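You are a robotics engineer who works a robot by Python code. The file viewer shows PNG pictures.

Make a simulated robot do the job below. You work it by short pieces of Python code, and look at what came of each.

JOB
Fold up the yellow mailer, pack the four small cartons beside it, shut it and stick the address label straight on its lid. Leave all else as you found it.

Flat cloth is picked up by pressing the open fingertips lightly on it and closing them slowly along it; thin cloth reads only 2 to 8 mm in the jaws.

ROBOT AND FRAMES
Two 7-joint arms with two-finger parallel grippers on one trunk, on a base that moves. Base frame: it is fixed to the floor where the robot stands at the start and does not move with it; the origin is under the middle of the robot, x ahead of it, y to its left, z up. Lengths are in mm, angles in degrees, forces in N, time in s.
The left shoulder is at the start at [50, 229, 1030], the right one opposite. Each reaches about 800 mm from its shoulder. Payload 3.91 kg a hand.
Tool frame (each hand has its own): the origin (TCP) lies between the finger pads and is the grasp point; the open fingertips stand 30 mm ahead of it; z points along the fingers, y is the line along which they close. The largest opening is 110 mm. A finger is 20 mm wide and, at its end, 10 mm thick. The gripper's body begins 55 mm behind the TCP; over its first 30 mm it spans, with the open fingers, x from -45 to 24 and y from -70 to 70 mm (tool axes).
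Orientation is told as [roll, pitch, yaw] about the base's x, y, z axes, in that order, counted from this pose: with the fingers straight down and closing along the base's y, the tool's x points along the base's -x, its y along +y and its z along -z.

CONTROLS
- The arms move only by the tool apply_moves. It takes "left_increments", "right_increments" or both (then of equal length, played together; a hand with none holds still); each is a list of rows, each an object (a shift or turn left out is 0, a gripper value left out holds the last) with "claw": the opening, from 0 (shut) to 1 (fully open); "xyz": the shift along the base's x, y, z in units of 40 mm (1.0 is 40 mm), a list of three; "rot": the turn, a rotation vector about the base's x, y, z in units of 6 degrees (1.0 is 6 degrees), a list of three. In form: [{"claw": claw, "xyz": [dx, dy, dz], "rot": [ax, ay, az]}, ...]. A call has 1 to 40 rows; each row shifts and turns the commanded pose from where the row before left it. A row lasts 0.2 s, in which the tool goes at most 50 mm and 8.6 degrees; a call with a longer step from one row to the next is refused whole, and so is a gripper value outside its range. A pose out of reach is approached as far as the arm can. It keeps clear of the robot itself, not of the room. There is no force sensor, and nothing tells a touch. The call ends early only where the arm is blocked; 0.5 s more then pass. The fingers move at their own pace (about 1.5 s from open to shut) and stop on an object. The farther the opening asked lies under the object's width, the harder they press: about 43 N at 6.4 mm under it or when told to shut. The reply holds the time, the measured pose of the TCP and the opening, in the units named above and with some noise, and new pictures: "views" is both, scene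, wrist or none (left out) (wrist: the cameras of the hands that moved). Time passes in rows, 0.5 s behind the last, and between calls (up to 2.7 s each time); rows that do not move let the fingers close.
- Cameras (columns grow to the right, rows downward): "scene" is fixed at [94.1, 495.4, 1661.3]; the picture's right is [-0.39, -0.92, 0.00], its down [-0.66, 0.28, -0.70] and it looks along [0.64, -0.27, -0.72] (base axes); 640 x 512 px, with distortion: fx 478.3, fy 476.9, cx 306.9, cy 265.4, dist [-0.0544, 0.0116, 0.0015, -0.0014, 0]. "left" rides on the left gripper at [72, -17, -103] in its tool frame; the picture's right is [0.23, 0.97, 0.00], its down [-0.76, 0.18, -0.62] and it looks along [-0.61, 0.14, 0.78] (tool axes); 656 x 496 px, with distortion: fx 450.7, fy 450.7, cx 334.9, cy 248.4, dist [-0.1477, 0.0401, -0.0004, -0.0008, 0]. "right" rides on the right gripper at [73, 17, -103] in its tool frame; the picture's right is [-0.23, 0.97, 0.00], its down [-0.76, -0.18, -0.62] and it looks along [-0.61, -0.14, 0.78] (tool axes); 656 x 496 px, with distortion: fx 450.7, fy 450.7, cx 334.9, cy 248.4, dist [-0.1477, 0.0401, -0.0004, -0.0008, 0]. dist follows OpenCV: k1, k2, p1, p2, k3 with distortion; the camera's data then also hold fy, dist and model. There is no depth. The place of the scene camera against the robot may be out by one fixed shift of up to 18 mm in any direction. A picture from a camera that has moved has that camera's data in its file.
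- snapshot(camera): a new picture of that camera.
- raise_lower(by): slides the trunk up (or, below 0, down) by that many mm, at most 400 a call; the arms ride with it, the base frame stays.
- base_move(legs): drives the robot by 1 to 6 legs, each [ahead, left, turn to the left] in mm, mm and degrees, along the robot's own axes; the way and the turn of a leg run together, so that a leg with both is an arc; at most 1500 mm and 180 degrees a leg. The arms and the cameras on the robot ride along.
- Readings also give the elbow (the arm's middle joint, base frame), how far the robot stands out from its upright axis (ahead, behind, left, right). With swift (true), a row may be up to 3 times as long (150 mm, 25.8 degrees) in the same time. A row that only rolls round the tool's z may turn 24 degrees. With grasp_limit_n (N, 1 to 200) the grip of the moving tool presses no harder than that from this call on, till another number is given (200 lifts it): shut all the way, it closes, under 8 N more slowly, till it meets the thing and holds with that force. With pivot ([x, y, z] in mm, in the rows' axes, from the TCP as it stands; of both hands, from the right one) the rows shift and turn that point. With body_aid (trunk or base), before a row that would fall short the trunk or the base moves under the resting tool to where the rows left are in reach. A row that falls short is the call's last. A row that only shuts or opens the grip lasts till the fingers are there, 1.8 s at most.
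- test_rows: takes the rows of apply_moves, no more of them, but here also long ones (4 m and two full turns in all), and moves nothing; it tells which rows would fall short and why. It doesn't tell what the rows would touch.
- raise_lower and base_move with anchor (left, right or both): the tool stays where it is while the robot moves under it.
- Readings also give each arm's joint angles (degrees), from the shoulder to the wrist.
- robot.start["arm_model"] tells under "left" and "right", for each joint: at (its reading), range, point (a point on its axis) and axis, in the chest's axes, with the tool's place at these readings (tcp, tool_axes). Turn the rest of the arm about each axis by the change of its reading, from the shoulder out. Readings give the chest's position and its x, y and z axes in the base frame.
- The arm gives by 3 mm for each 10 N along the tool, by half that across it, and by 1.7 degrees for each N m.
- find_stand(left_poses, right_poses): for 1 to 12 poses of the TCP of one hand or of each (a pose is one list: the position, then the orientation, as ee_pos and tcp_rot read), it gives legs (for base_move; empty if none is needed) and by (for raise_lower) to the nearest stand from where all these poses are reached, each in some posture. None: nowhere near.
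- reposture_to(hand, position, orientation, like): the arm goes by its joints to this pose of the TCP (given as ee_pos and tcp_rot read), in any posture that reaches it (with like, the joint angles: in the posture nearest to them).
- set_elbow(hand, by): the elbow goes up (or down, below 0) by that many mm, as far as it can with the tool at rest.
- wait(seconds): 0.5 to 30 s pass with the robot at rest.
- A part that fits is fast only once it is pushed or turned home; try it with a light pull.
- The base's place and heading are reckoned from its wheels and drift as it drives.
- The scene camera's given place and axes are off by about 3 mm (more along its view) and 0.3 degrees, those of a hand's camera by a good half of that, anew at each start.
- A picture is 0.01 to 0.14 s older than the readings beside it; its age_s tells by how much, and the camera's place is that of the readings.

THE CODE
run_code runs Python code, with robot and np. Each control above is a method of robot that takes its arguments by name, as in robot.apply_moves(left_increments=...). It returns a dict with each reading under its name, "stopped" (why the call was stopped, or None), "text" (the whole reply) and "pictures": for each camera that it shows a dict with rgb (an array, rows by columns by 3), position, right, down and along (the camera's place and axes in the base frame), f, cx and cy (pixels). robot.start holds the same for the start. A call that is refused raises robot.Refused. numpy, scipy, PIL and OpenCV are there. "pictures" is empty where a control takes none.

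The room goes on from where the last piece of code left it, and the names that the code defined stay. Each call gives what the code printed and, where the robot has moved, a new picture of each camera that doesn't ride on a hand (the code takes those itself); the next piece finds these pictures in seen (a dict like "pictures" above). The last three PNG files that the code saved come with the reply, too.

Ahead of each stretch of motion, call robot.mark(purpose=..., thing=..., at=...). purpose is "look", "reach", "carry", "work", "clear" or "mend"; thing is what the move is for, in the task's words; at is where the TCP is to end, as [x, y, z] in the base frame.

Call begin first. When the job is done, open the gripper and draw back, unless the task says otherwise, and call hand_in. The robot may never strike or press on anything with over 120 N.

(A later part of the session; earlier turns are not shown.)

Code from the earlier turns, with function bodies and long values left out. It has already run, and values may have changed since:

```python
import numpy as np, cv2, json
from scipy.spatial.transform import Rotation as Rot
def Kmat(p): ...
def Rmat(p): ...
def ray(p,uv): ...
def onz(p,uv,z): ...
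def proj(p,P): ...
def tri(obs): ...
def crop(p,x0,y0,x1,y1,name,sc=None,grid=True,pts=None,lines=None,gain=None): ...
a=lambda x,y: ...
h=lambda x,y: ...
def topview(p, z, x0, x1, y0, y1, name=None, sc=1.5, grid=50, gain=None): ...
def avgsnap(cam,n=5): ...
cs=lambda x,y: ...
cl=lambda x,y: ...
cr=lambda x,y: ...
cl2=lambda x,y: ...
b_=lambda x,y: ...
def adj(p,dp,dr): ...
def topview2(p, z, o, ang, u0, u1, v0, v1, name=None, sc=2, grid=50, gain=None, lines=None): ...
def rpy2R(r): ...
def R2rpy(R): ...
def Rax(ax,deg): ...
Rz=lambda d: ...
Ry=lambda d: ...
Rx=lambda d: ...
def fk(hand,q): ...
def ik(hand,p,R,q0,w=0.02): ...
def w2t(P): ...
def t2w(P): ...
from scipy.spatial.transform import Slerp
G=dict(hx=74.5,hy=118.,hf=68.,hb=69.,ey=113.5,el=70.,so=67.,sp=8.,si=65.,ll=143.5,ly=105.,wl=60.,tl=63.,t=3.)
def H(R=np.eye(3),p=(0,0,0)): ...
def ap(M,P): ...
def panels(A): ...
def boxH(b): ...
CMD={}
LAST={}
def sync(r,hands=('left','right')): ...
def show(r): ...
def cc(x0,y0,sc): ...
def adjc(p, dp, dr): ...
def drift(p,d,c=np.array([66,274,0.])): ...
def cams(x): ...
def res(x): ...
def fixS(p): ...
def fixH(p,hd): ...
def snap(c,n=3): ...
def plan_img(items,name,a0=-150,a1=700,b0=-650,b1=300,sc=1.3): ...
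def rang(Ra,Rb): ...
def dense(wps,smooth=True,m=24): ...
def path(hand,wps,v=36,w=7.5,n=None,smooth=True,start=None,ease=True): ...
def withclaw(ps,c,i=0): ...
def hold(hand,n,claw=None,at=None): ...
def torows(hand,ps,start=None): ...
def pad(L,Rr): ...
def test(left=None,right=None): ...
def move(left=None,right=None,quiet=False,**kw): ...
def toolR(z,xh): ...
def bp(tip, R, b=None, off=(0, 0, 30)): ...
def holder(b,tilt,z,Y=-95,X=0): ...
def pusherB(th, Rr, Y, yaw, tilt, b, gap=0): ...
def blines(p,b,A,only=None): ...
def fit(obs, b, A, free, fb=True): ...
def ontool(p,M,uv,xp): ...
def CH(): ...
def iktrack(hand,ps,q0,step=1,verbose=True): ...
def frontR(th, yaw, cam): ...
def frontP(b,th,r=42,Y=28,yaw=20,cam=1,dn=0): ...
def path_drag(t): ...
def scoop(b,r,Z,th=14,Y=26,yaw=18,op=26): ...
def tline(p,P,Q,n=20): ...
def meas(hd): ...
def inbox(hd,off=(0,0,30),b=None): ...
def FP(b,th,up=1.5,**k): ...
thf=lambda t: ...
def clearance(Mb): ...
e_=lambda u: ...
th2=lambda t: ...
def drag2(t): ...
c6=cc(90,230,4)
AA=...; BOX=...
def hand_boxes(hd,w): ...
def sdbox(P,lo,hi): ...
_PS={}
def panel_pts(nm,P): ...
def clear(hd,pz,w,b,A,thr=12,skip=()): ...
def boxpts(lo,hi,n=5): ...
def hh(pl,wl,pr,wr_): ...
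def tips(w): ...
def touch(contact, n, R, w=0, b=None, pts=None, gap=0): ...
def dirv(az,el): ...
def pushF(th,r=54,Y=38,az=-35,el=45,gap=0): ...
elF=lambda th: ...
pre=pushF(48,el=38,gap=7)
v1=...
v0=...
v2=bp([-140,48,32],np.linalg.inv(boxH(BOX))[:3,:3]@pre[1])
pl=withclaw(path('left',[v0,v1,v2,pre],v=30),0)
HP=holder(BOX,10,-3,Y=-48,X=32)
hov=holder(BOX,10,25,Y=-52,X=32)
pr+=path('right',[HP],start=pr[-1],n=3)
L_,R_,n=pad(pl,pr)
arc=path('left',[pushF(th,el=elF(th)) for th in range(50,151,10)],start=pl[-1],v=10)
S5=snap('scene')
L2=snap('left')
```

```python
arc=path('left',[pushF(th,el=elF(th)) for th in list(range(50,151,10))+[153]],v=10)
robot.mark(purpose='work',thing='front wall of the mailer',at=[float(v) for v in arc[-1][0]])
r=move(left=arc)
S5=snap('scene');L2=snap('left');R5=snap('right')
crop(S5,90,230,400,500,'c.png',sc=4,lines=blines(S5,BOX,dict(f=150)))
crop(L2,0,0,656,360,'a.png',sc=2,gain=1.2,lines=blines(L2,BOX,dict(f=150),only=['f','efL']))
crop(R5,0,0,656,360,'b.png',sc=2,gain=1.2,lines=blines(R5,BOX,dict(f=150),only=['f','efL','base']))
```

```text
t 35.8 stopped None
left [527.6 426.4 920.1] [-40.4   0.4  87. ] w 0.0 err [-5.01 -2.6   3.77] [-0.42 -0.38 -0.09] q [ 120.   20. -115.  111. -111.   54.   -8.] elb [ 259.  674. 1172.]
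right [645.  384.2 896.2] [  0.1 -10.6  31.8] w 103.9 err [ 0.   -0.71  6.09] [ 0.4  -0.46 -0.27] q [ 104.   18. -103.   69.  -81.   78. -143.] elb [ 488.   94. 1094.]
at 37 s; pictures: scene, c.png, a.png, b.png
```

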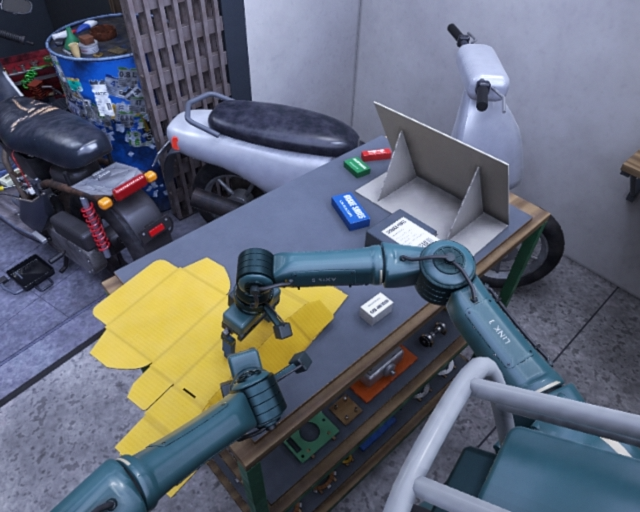

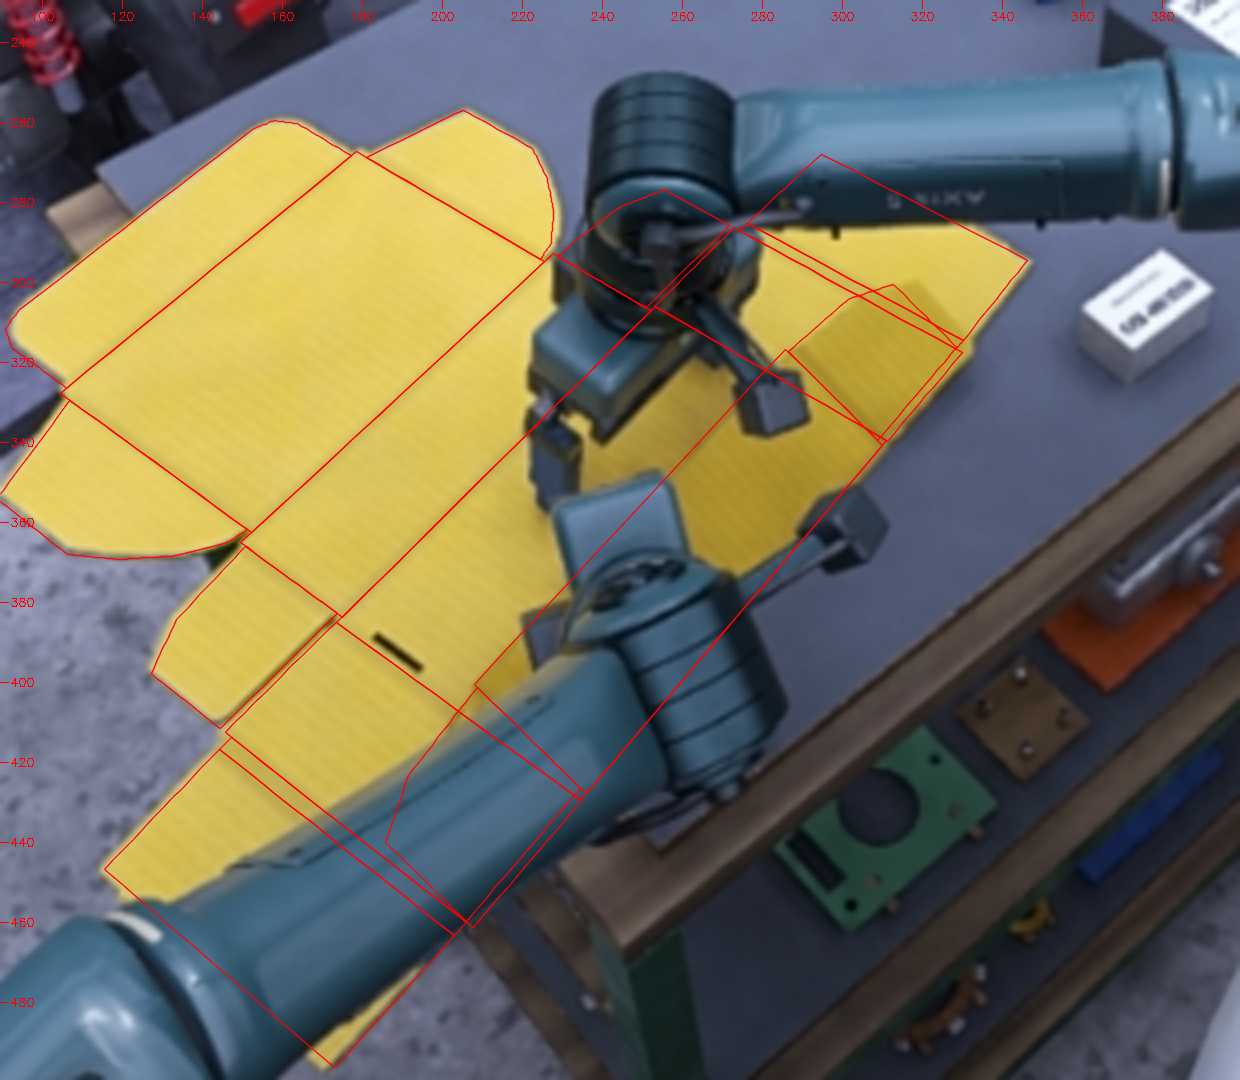

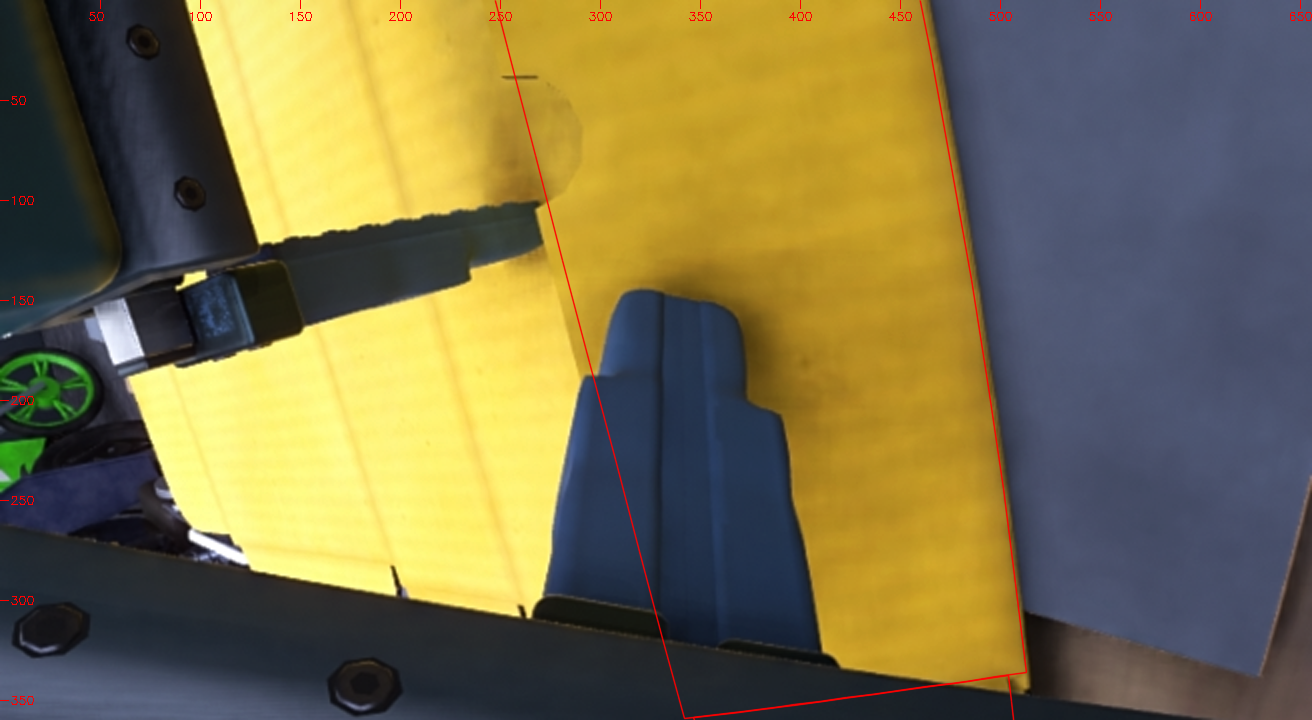

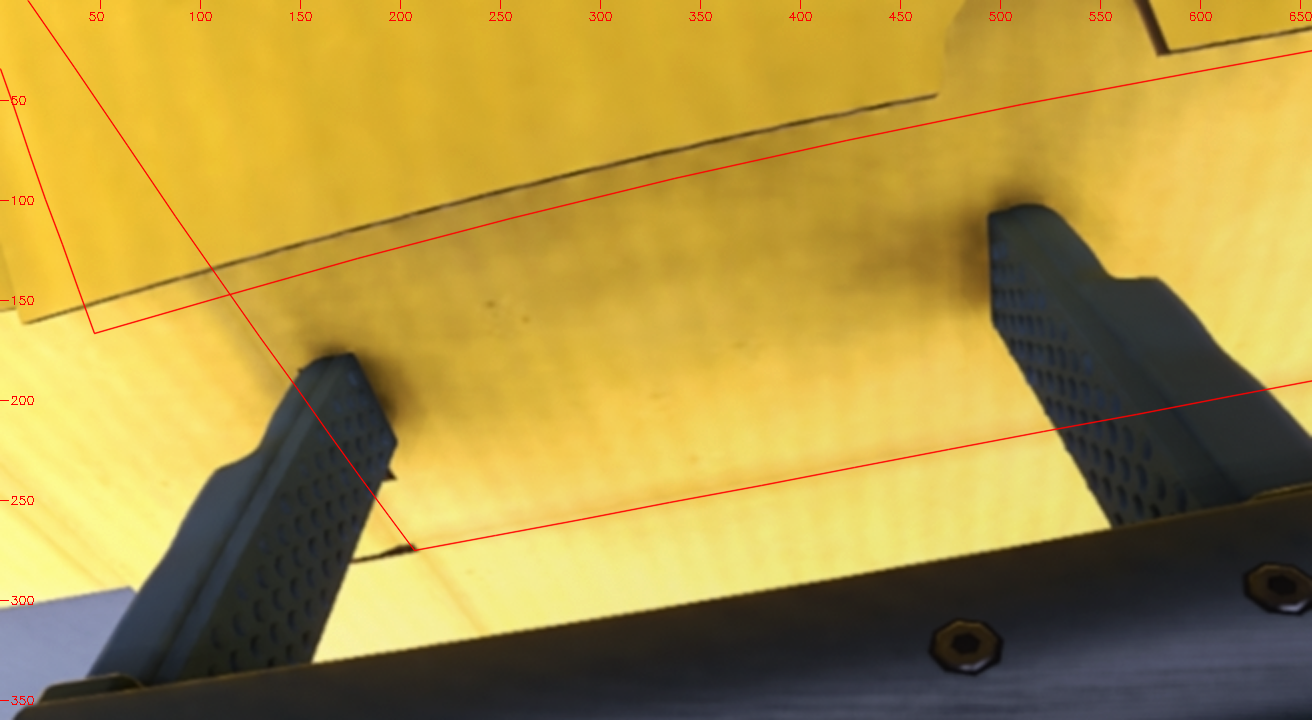

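```python
_,A2=fit([(R5,h(938,95),'f',(-68,-11,-1.3)),(R5,h(1168,50),'f',(-68,11,-1.3)),(R5,h(22,321),'f',(-68,-112,-1.3)),(S5,c6(920,280),'efR',(-50,-71.5,-1.3))],BOX,dict(f=145),['f'],fb=False)
back=path('left',[pushF(th,el=elF(th)) for th in (140,125,110,95,80,66)],v=20)
robot.mark(purpose='clear',thing='front wall of the mailer',at=[float(v) for v in back[-1][0]])
r=move(left=back)
S5=snap('scene');L2=snap('left');R5=snap('right')
crop(S5,90,230,400,500,'c.png',sc=4,lines=blines(S5,BOX,dict(f=90)))
crop(L2,0,0,656,360,'a.png',sc=2,gain=1.0,lines=blines(L2,BOX,dict(f=90),only=['f','efL']))
```

```text
box [596.8  411.35  32.09] {'f': 140.5} res [ 1.5  4.4  3.4  4.5 -1.6 10.8 -4.5 -0.3]
t 38.2 stopped None
left [461.9 387.  925.2] [-49.9   0.2  87.1] w 0.0 err [-0.1  -0.2  -1.52] [-0.2  -0.01  0.01] q [ 121.   17. -113.  129. -128.   65.   16.] elb [ 268.  658. 1182.]
right [646.1 385.8 896.7] [  0.  -10.4  31.8] w 103.9 err [1.1  0.89 6.59] [ 0.21 -0.34 -0.29] q [ 104.   18. -103.   69.  -81.   78. -143.] elb [ 484.   95. 1096.]
at 38 s; pictures: scene, c.png, a.png
```

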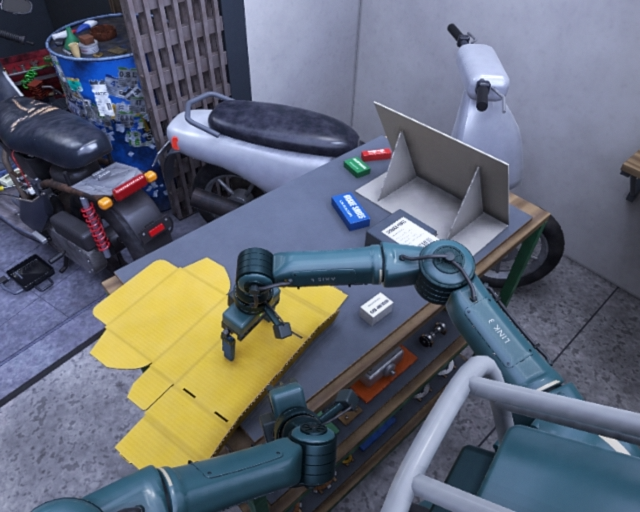

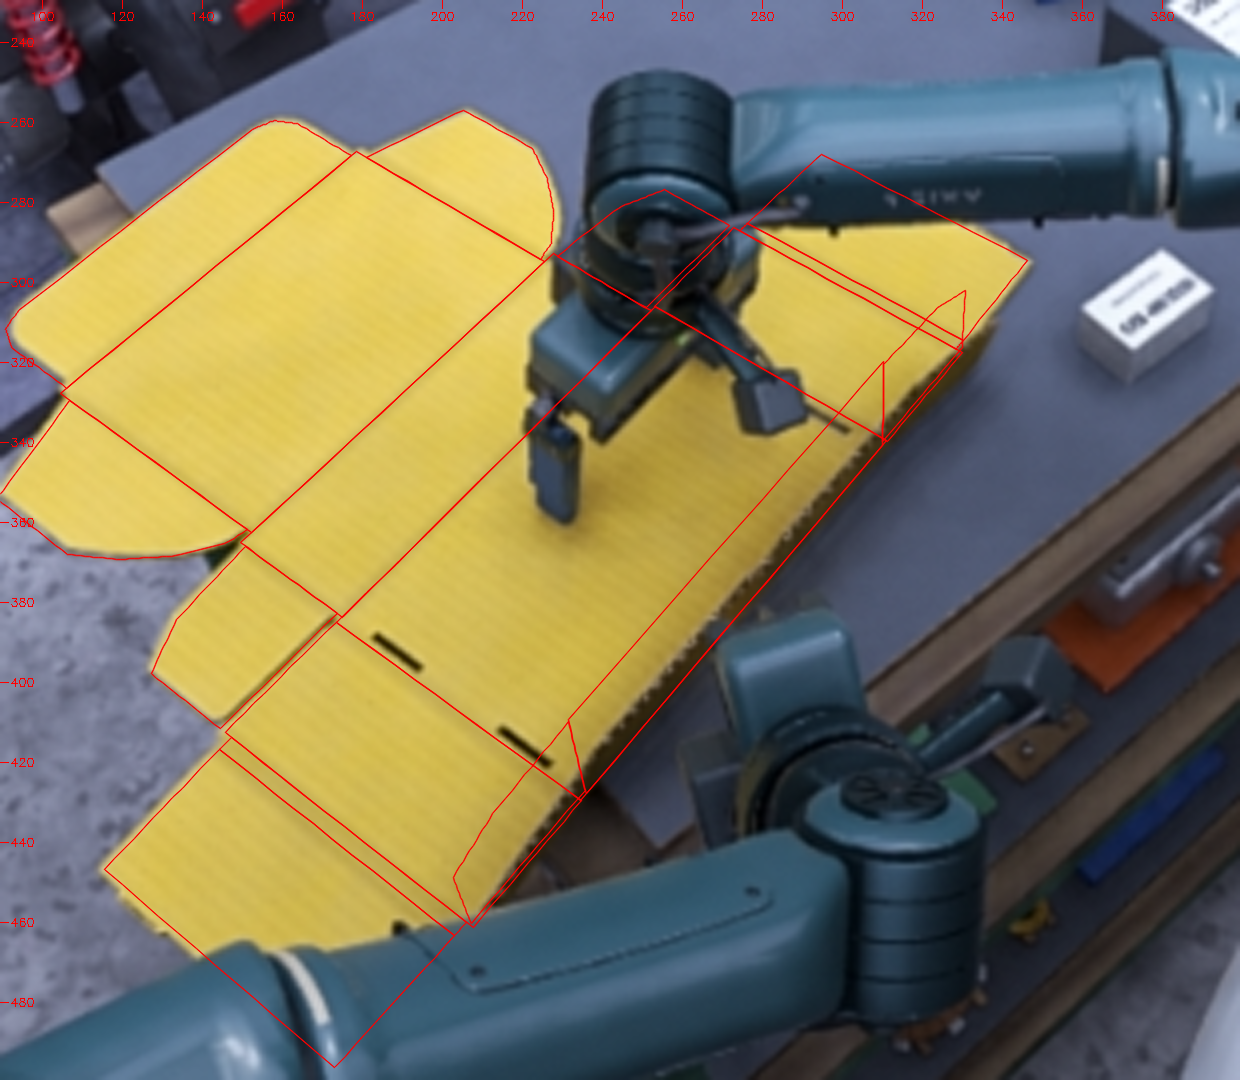

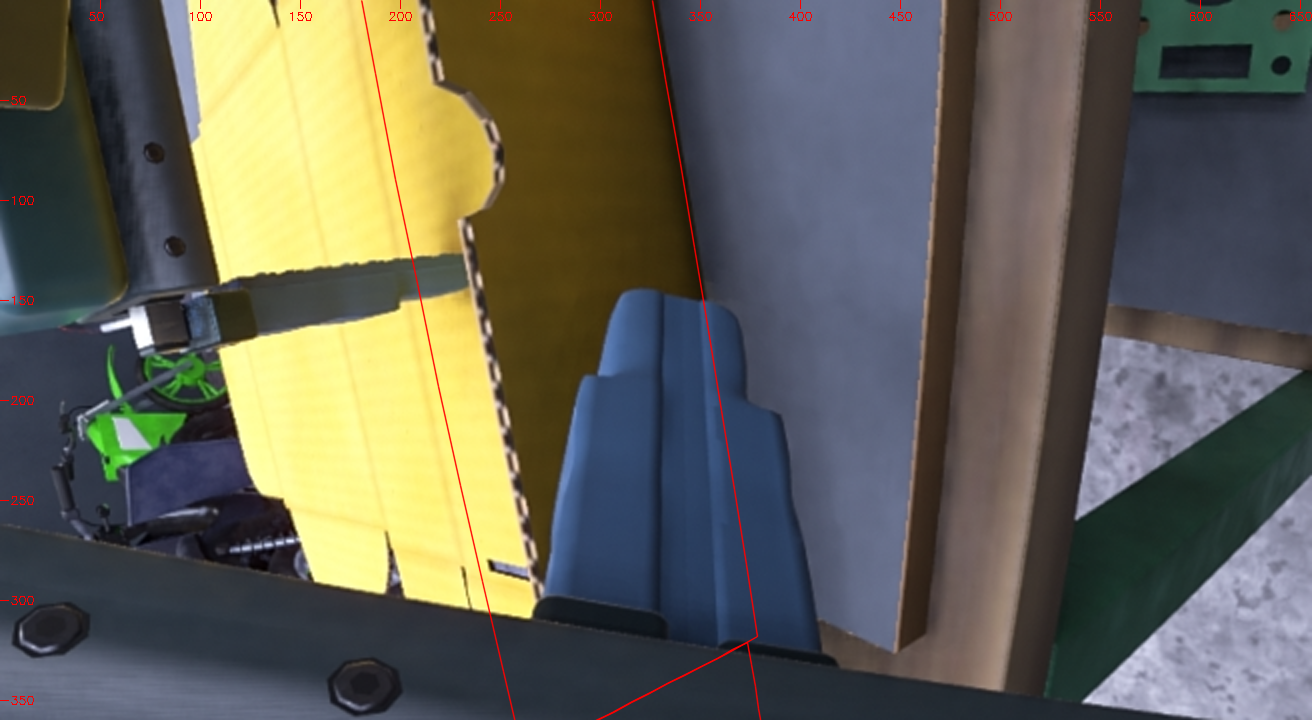

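```python
crop(L2,190,0,290,130,'a.png',sc=8,gain=0.8)
crop(S5,200,300,350,470,'b.png',sc=7,lines=blines(S5,BOX,dict(f=75),only=['f','efL','efR']))
crop(R5,0,0,656,360,'c.png',sc=2,lines=blines(R5,BOX,dict(f=75)))
_,A2=fit([(L2,h(442,84),'f',(-68,-11,-1.3)),(L2,h(470,217),'f',(-68,11,-1.3)),(L2,h(433,86),'f',(-68,-11,1.3)),(L2,h(459,219),'f',(-68,11,1.3))],BOX,dict(f=75),['f'],fb=False)
```

```text
box [596.8  411.35  32.09] {'f': 75.2} res [ 0.9 -0.5 -0.1  0.8  0.1  0.9  0.   1.4]
at 38 s; pictures: a.png, b.png, c.png
```

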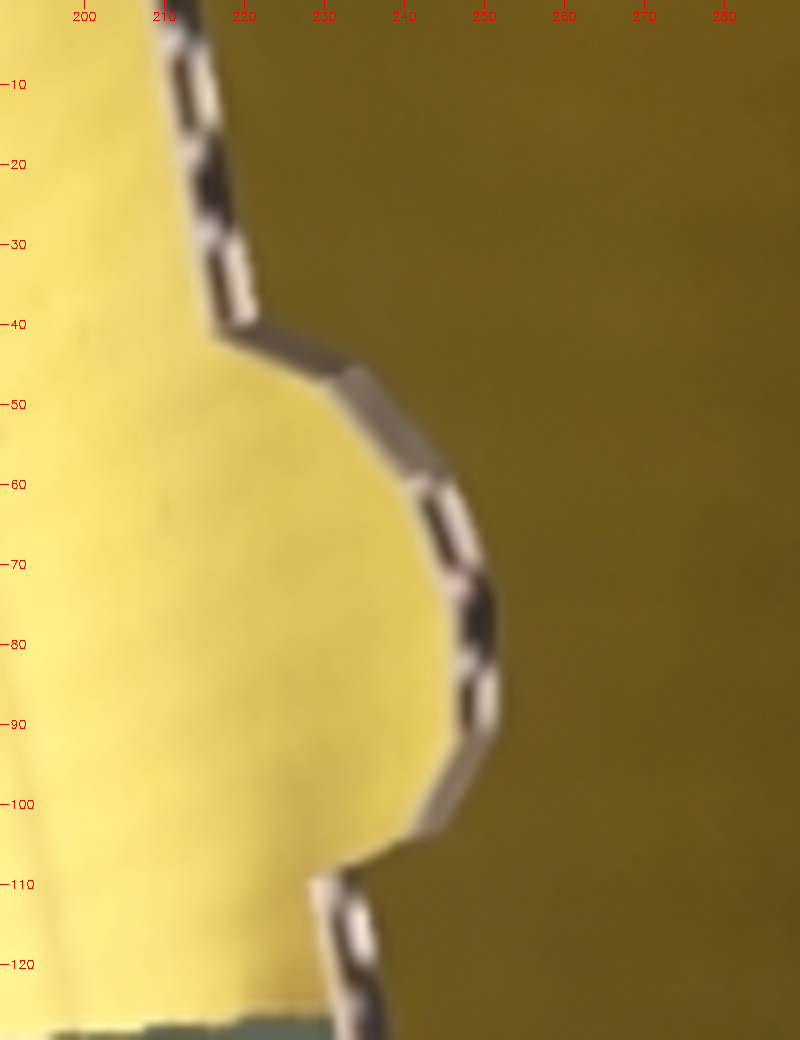

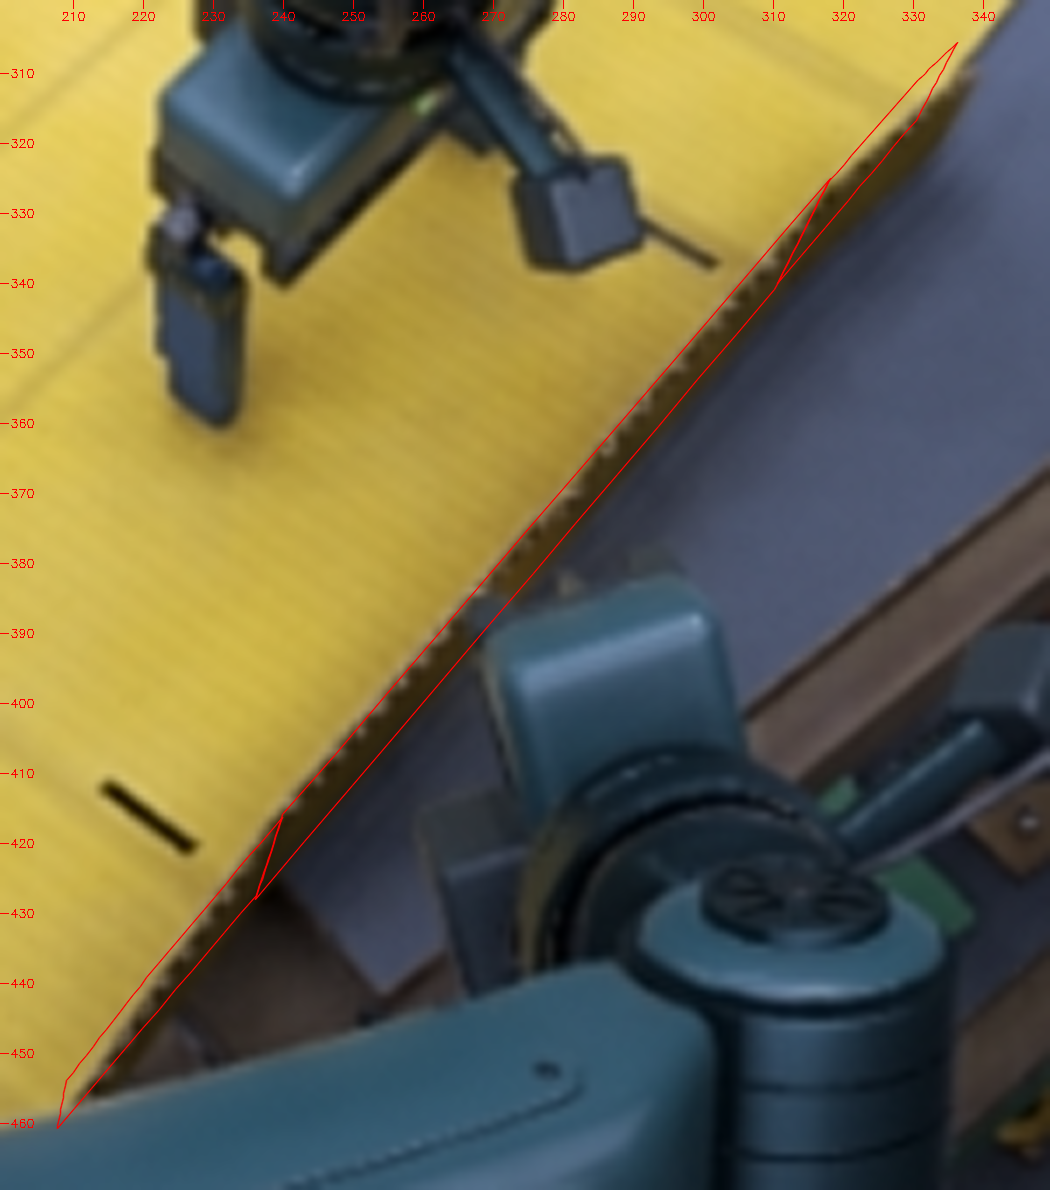

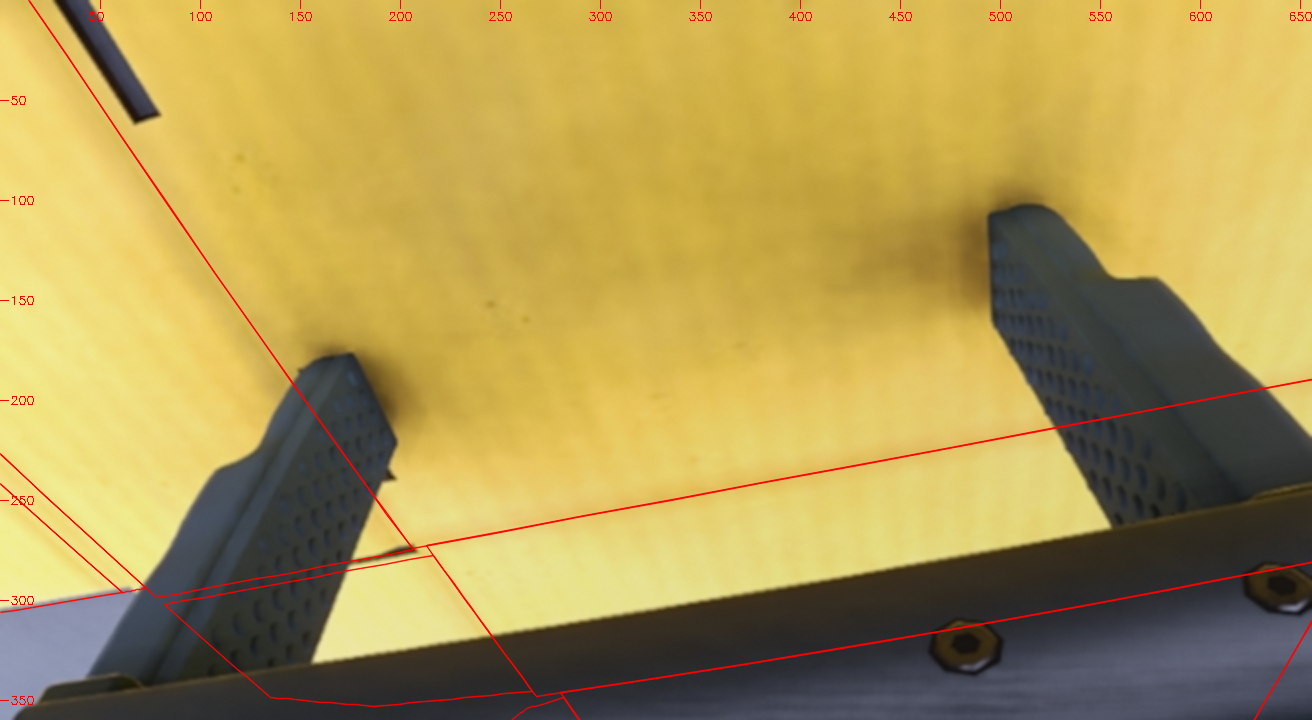

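```python
c7=cc(200,300,7)
fit([(S5,c6(920,280),'efR',(-50,-71.5,-1.3))],BOX,dict(f=142),['efR'],fb=False)
fit([(S5,c7(972,80),'efR',(-50,-71.5,0))],BOX,dict(f=74),['efR'],fb=False)
r=robot.wait(seconds=5)
L3=snap('left');S6=snap('scene')
crop(L3,190,0,290,130,'a.png',sc=8,gain=0.8)
crop(S6,200,300,350,470,'b.png',sc=7,lines=blines(S6,BOX,dict(f=75),only=['f','efL','efR']))
print(L2['position'],L3['position'])
```

```text
box [596.8  411.35  32.09] {'efR': -19.3} res [-0.  -1.5]
box [596.8  411.35  32.09] {'efR': -7.8} res [ 1.9 -2. ]
[ 389.31  317.53 1004.68] [ 389.41  317.53 1004.78]
at 43 s; pictures: scene, a.png, b.png
```

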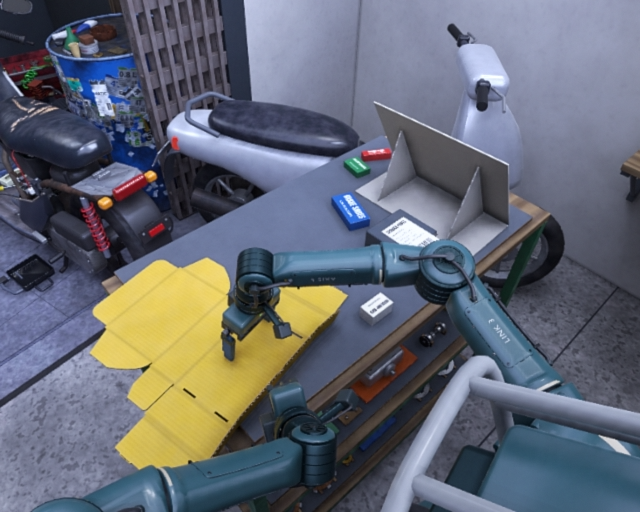

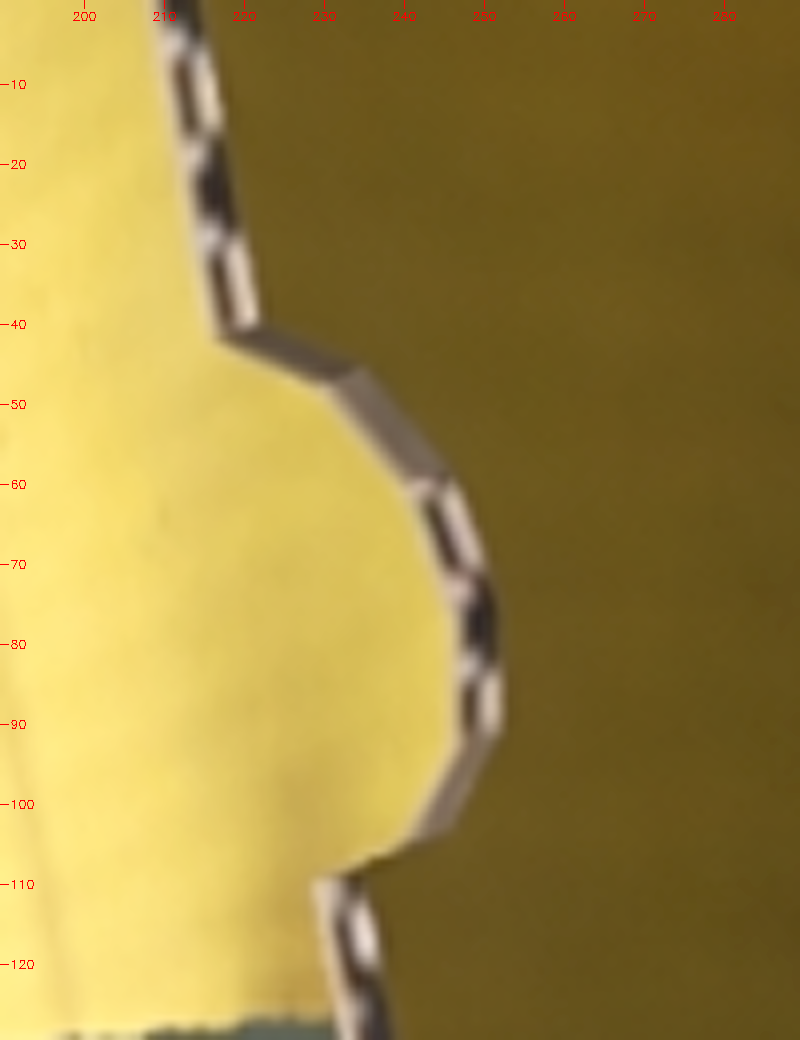

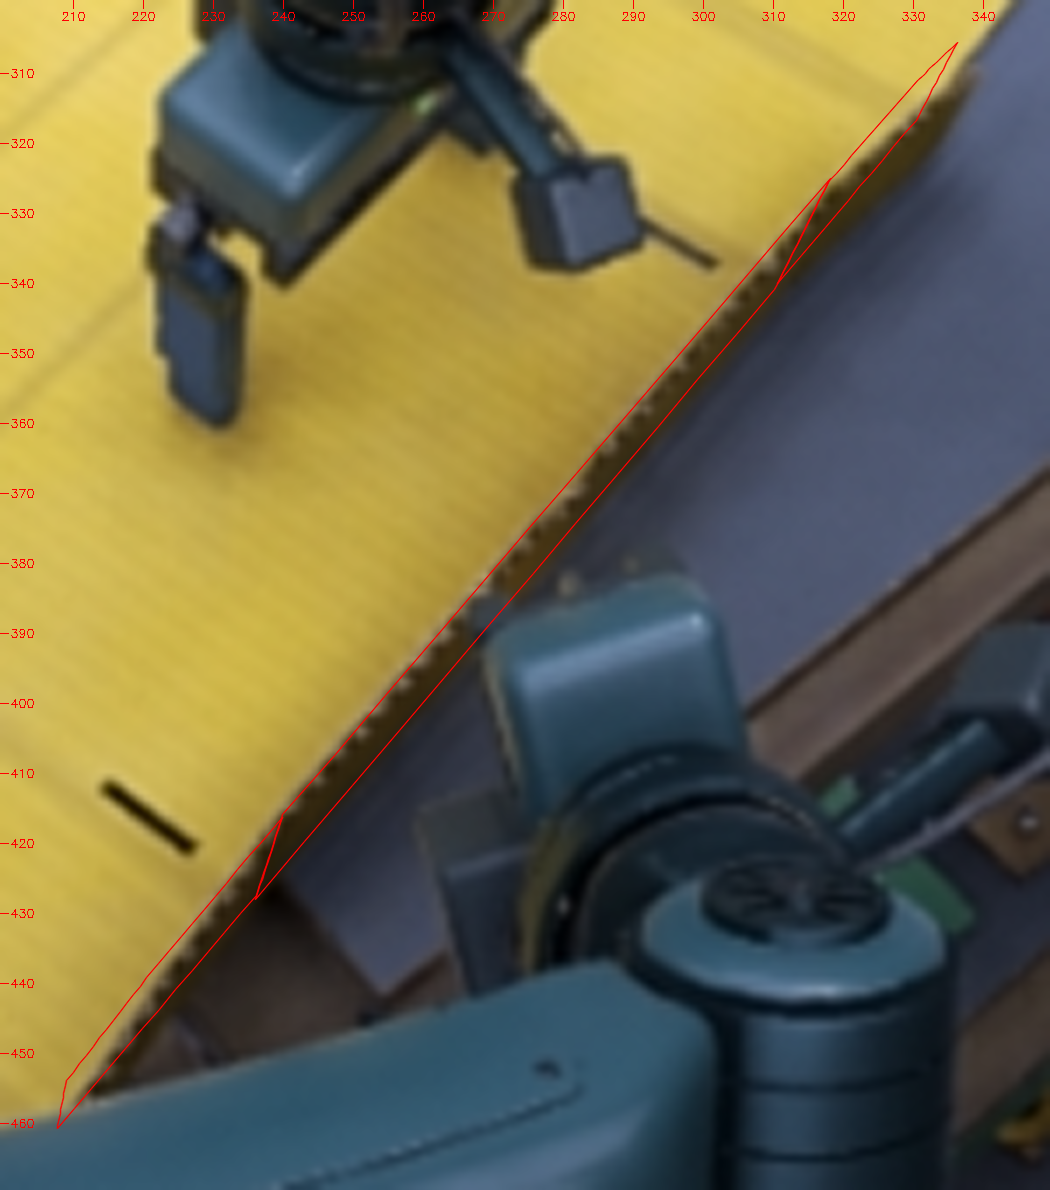

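```python
arc=path('left',[pushF(th,el=elF(th)) for th in list(range(75,156,10))+[162]],v=15)
robot.mark(purpose='work',thing='front wall of the mailer',at=[float(v) for v in arc[-1][0]])
r=move(left=arc)
def force(hd,off=(0,0,-1)):
    e=np.array(LAST[hd+'_ee_pos'])-CMD[hd][0]-np.array(off); et=CMD[hd][1].T@e
    F=CMD[hd][1]@(et*[6.67,6.67,3.33]); return boxH(BOX)[:3,:3].T@F
print('F',force('left'))
S5=snap('scene');L2=snap('left');R5=snap('right')
crop(S5,90,230,400,500,'c.png',sc=4,lines=blines(S5,BOX,dict(f=150)))
crop(L2,0,0,656,360,'a.png',sc=2,gain=1.2,lines=blines(L2,BOX,dict(f=150),only=['f','efL']))
crop(R5,0,0,656,360,'b.png',sc=2,gain=1.2,lines=blines(R5,BOX,dict(f=150),only=['f','efL','base']))
```

```text
t 45.3 stopped None
left [529.8 427.7 917.2] [-40.2   0.   86.8] w 0.0 err [-6.27 -3.47  8.13] [-0.01 -0.2  -0.29] q [ 120.   19. -116.  111. -111.   53.   -8.] elb [ 266.  674. 1172.]
right [644.7 384.2 896.4] [  0.  -10.7  32. ] w 103.9 err [-0.3  -0.71  6.29] [ 0.37 -0.59 -0.09] q [ 103.   18. -103.   69.  -81.   78. -143.] elb [ 484.   95. 1096.]
F [-28.54 -10.84  33.02]
at 47 s; pictures: scene, c.png, a.png, b.png
```

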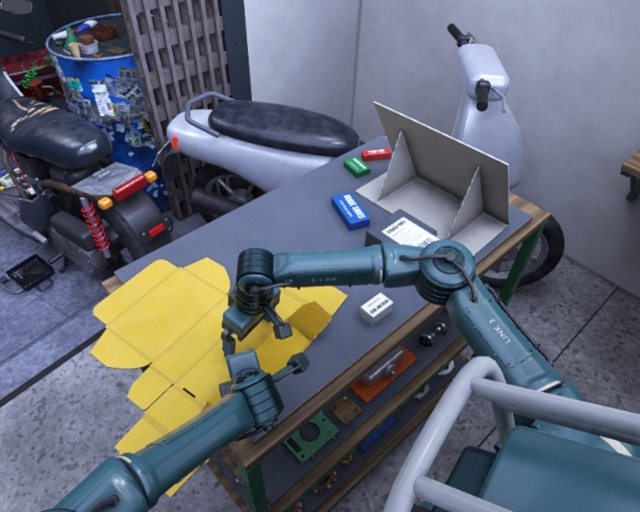

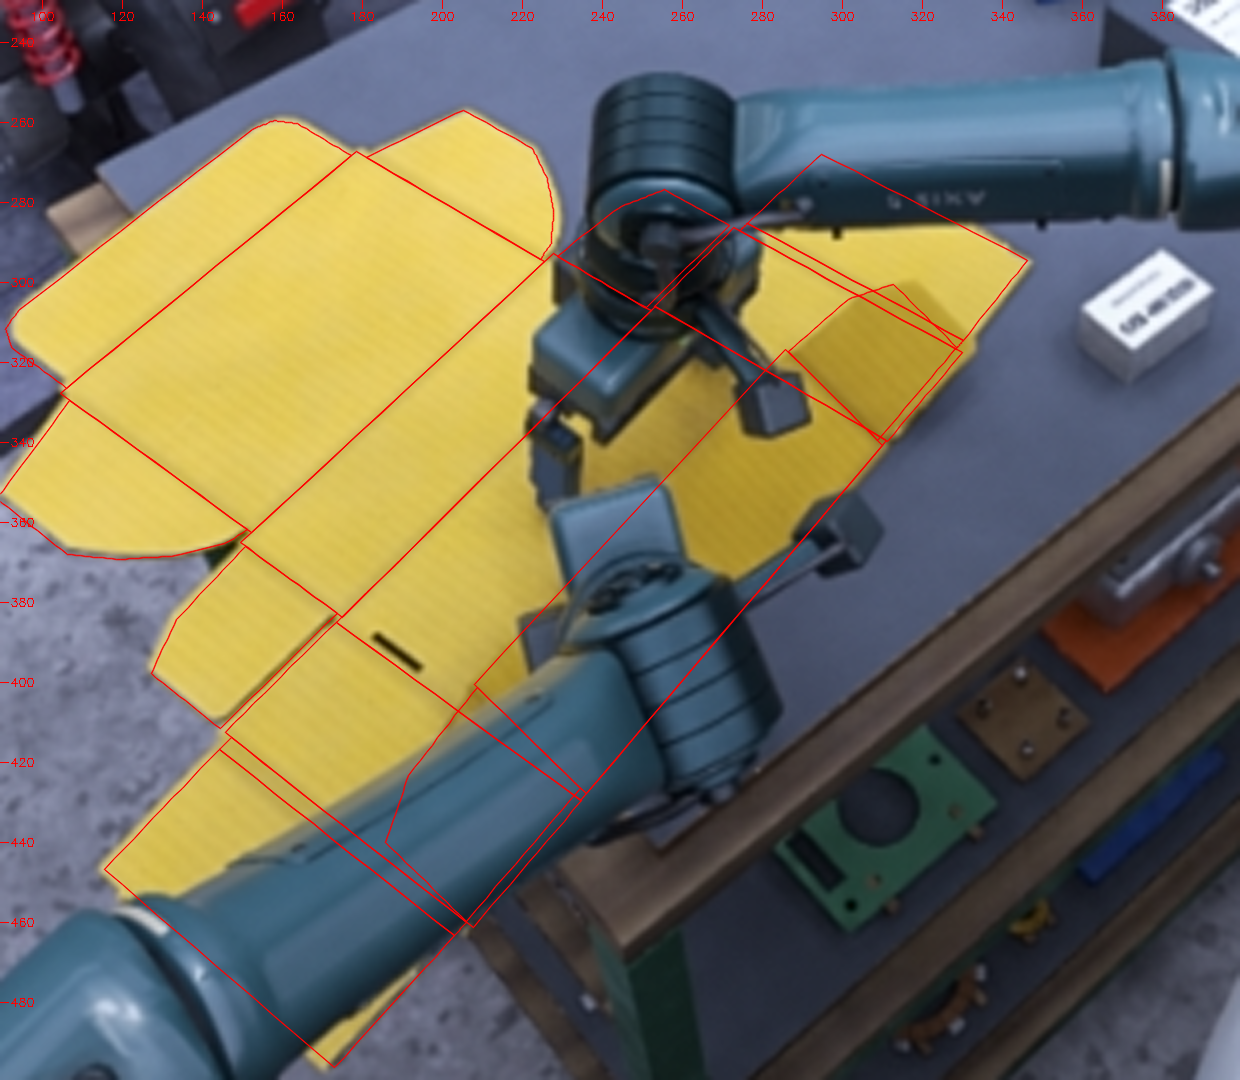

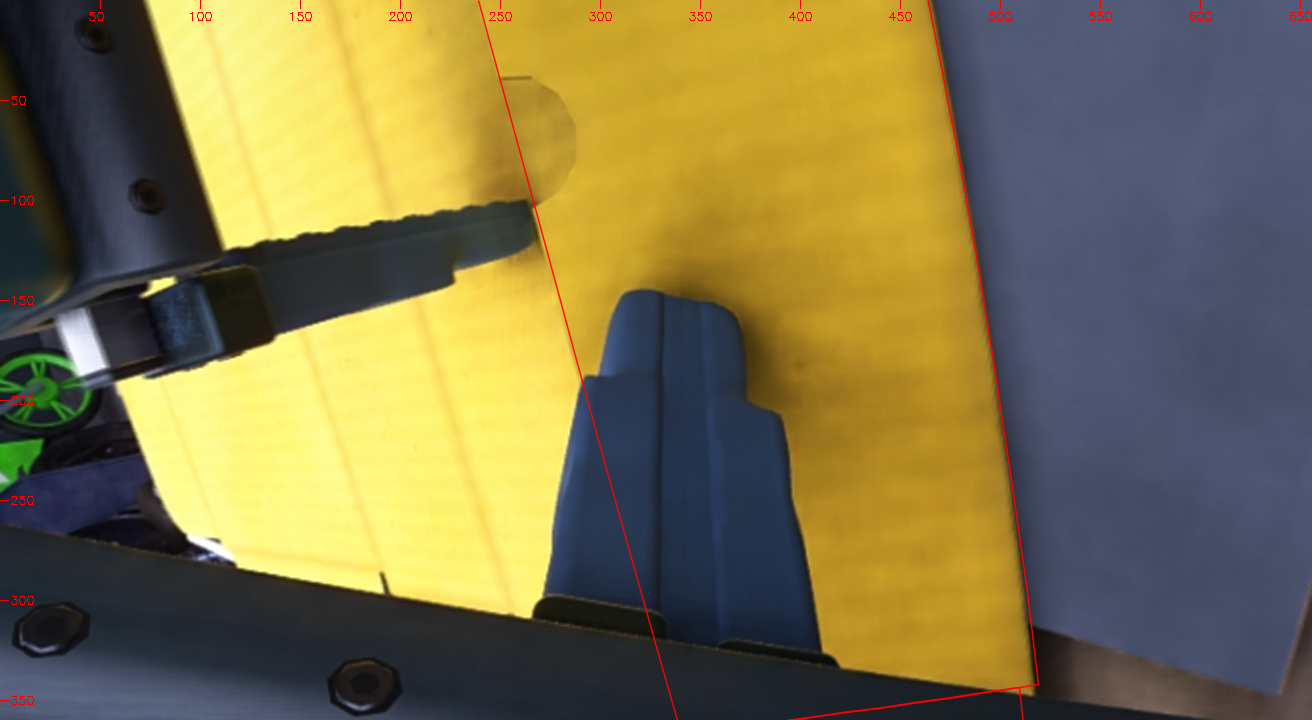

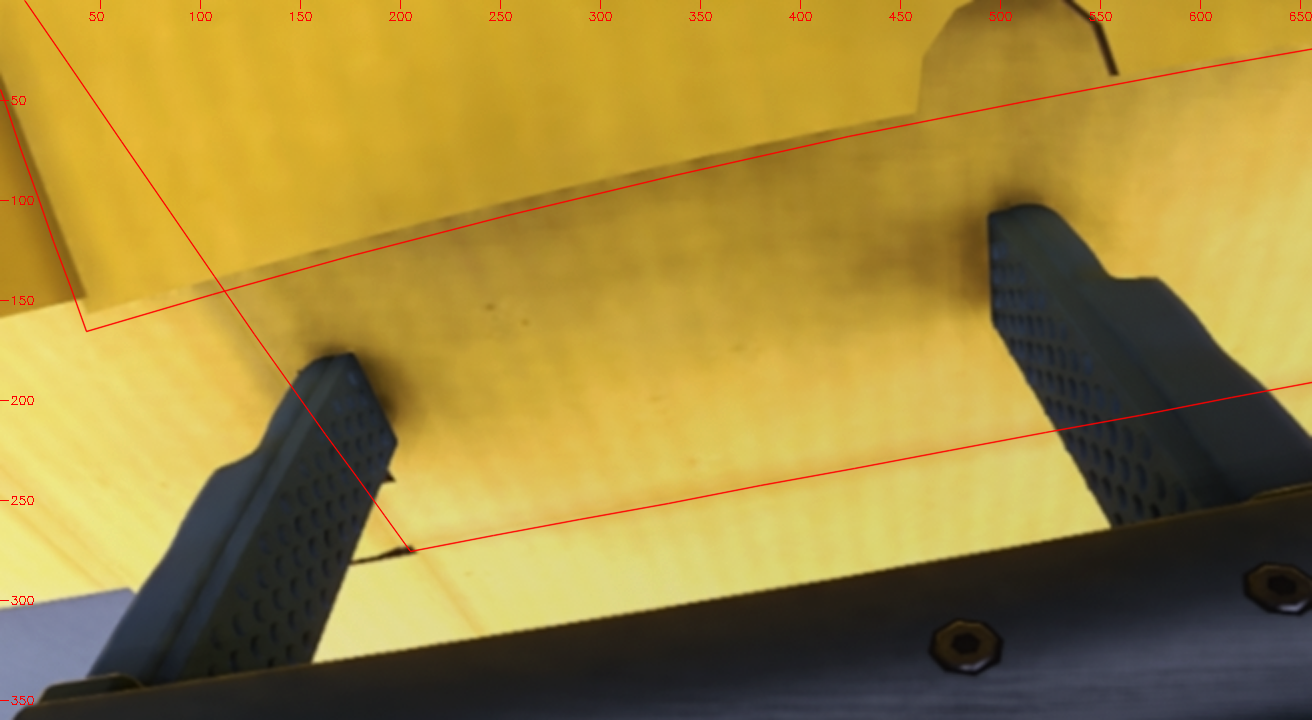

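```python
fit([(R5,h(916,114),'f',(-68,-11,-1.3)),(R5,h(1116,74),'f',(-68,11,-1.3)),(R5,h(87,312),'f',(-68,-112,-1.3)),(L2,h(498,78),'f',(-68,-11,-1.3))],BOX,dict(f=145),['f'],fb=False)
back=path('left',[pushF(th,el=elF(th)) for th in (140,125,110,95,80,68)],v=20)
robot.mark(purpose='clear',thing='front wall of the mailer',at=[float(v) for v in back[-1][0]])
r=move(left=back)
S5=snap('scene');L2=snap('left');R5=snap('right')
crop(S5,200,300,350,470,'b.png',sc=7,lines=blines(S5,BOX,dict(f=77),only=['f','efL','efR']))
crop(L2,0,0,656,360,'a.png',sc=2,gain=1.0,lines=blines(L2,BOX,dict(f=77),only=['f','efL']))
```

```text
box [596.8  411.35  32.09] {'f': 152.3} res [1.3 3.9 3.6 4.3 3.4 8.4 2.4 1.3]
t 48.8 stopped None
left [461.9 388.5 926.7] [-49.7   0.   87.1] w 0.0 err [-1.54  0.45 -1.28] [-0.   -0.05  0.01] q [ 122.   17. -113.  128. -128.   65.   16.] elb [ 265.  659. 1183.]
right [645.2 384.4 896.4] [  0.  -10.1  31.9] w 103.9 err [ 0.2  -0.51  6.29] [ 0.05 -0.08 -0.19] q [ 103.   18. -103.   69.  -81.   78. -143.] elb [ 484.   95. 1096.]
at 49 s; pictures: scene, b.png, a.png
```

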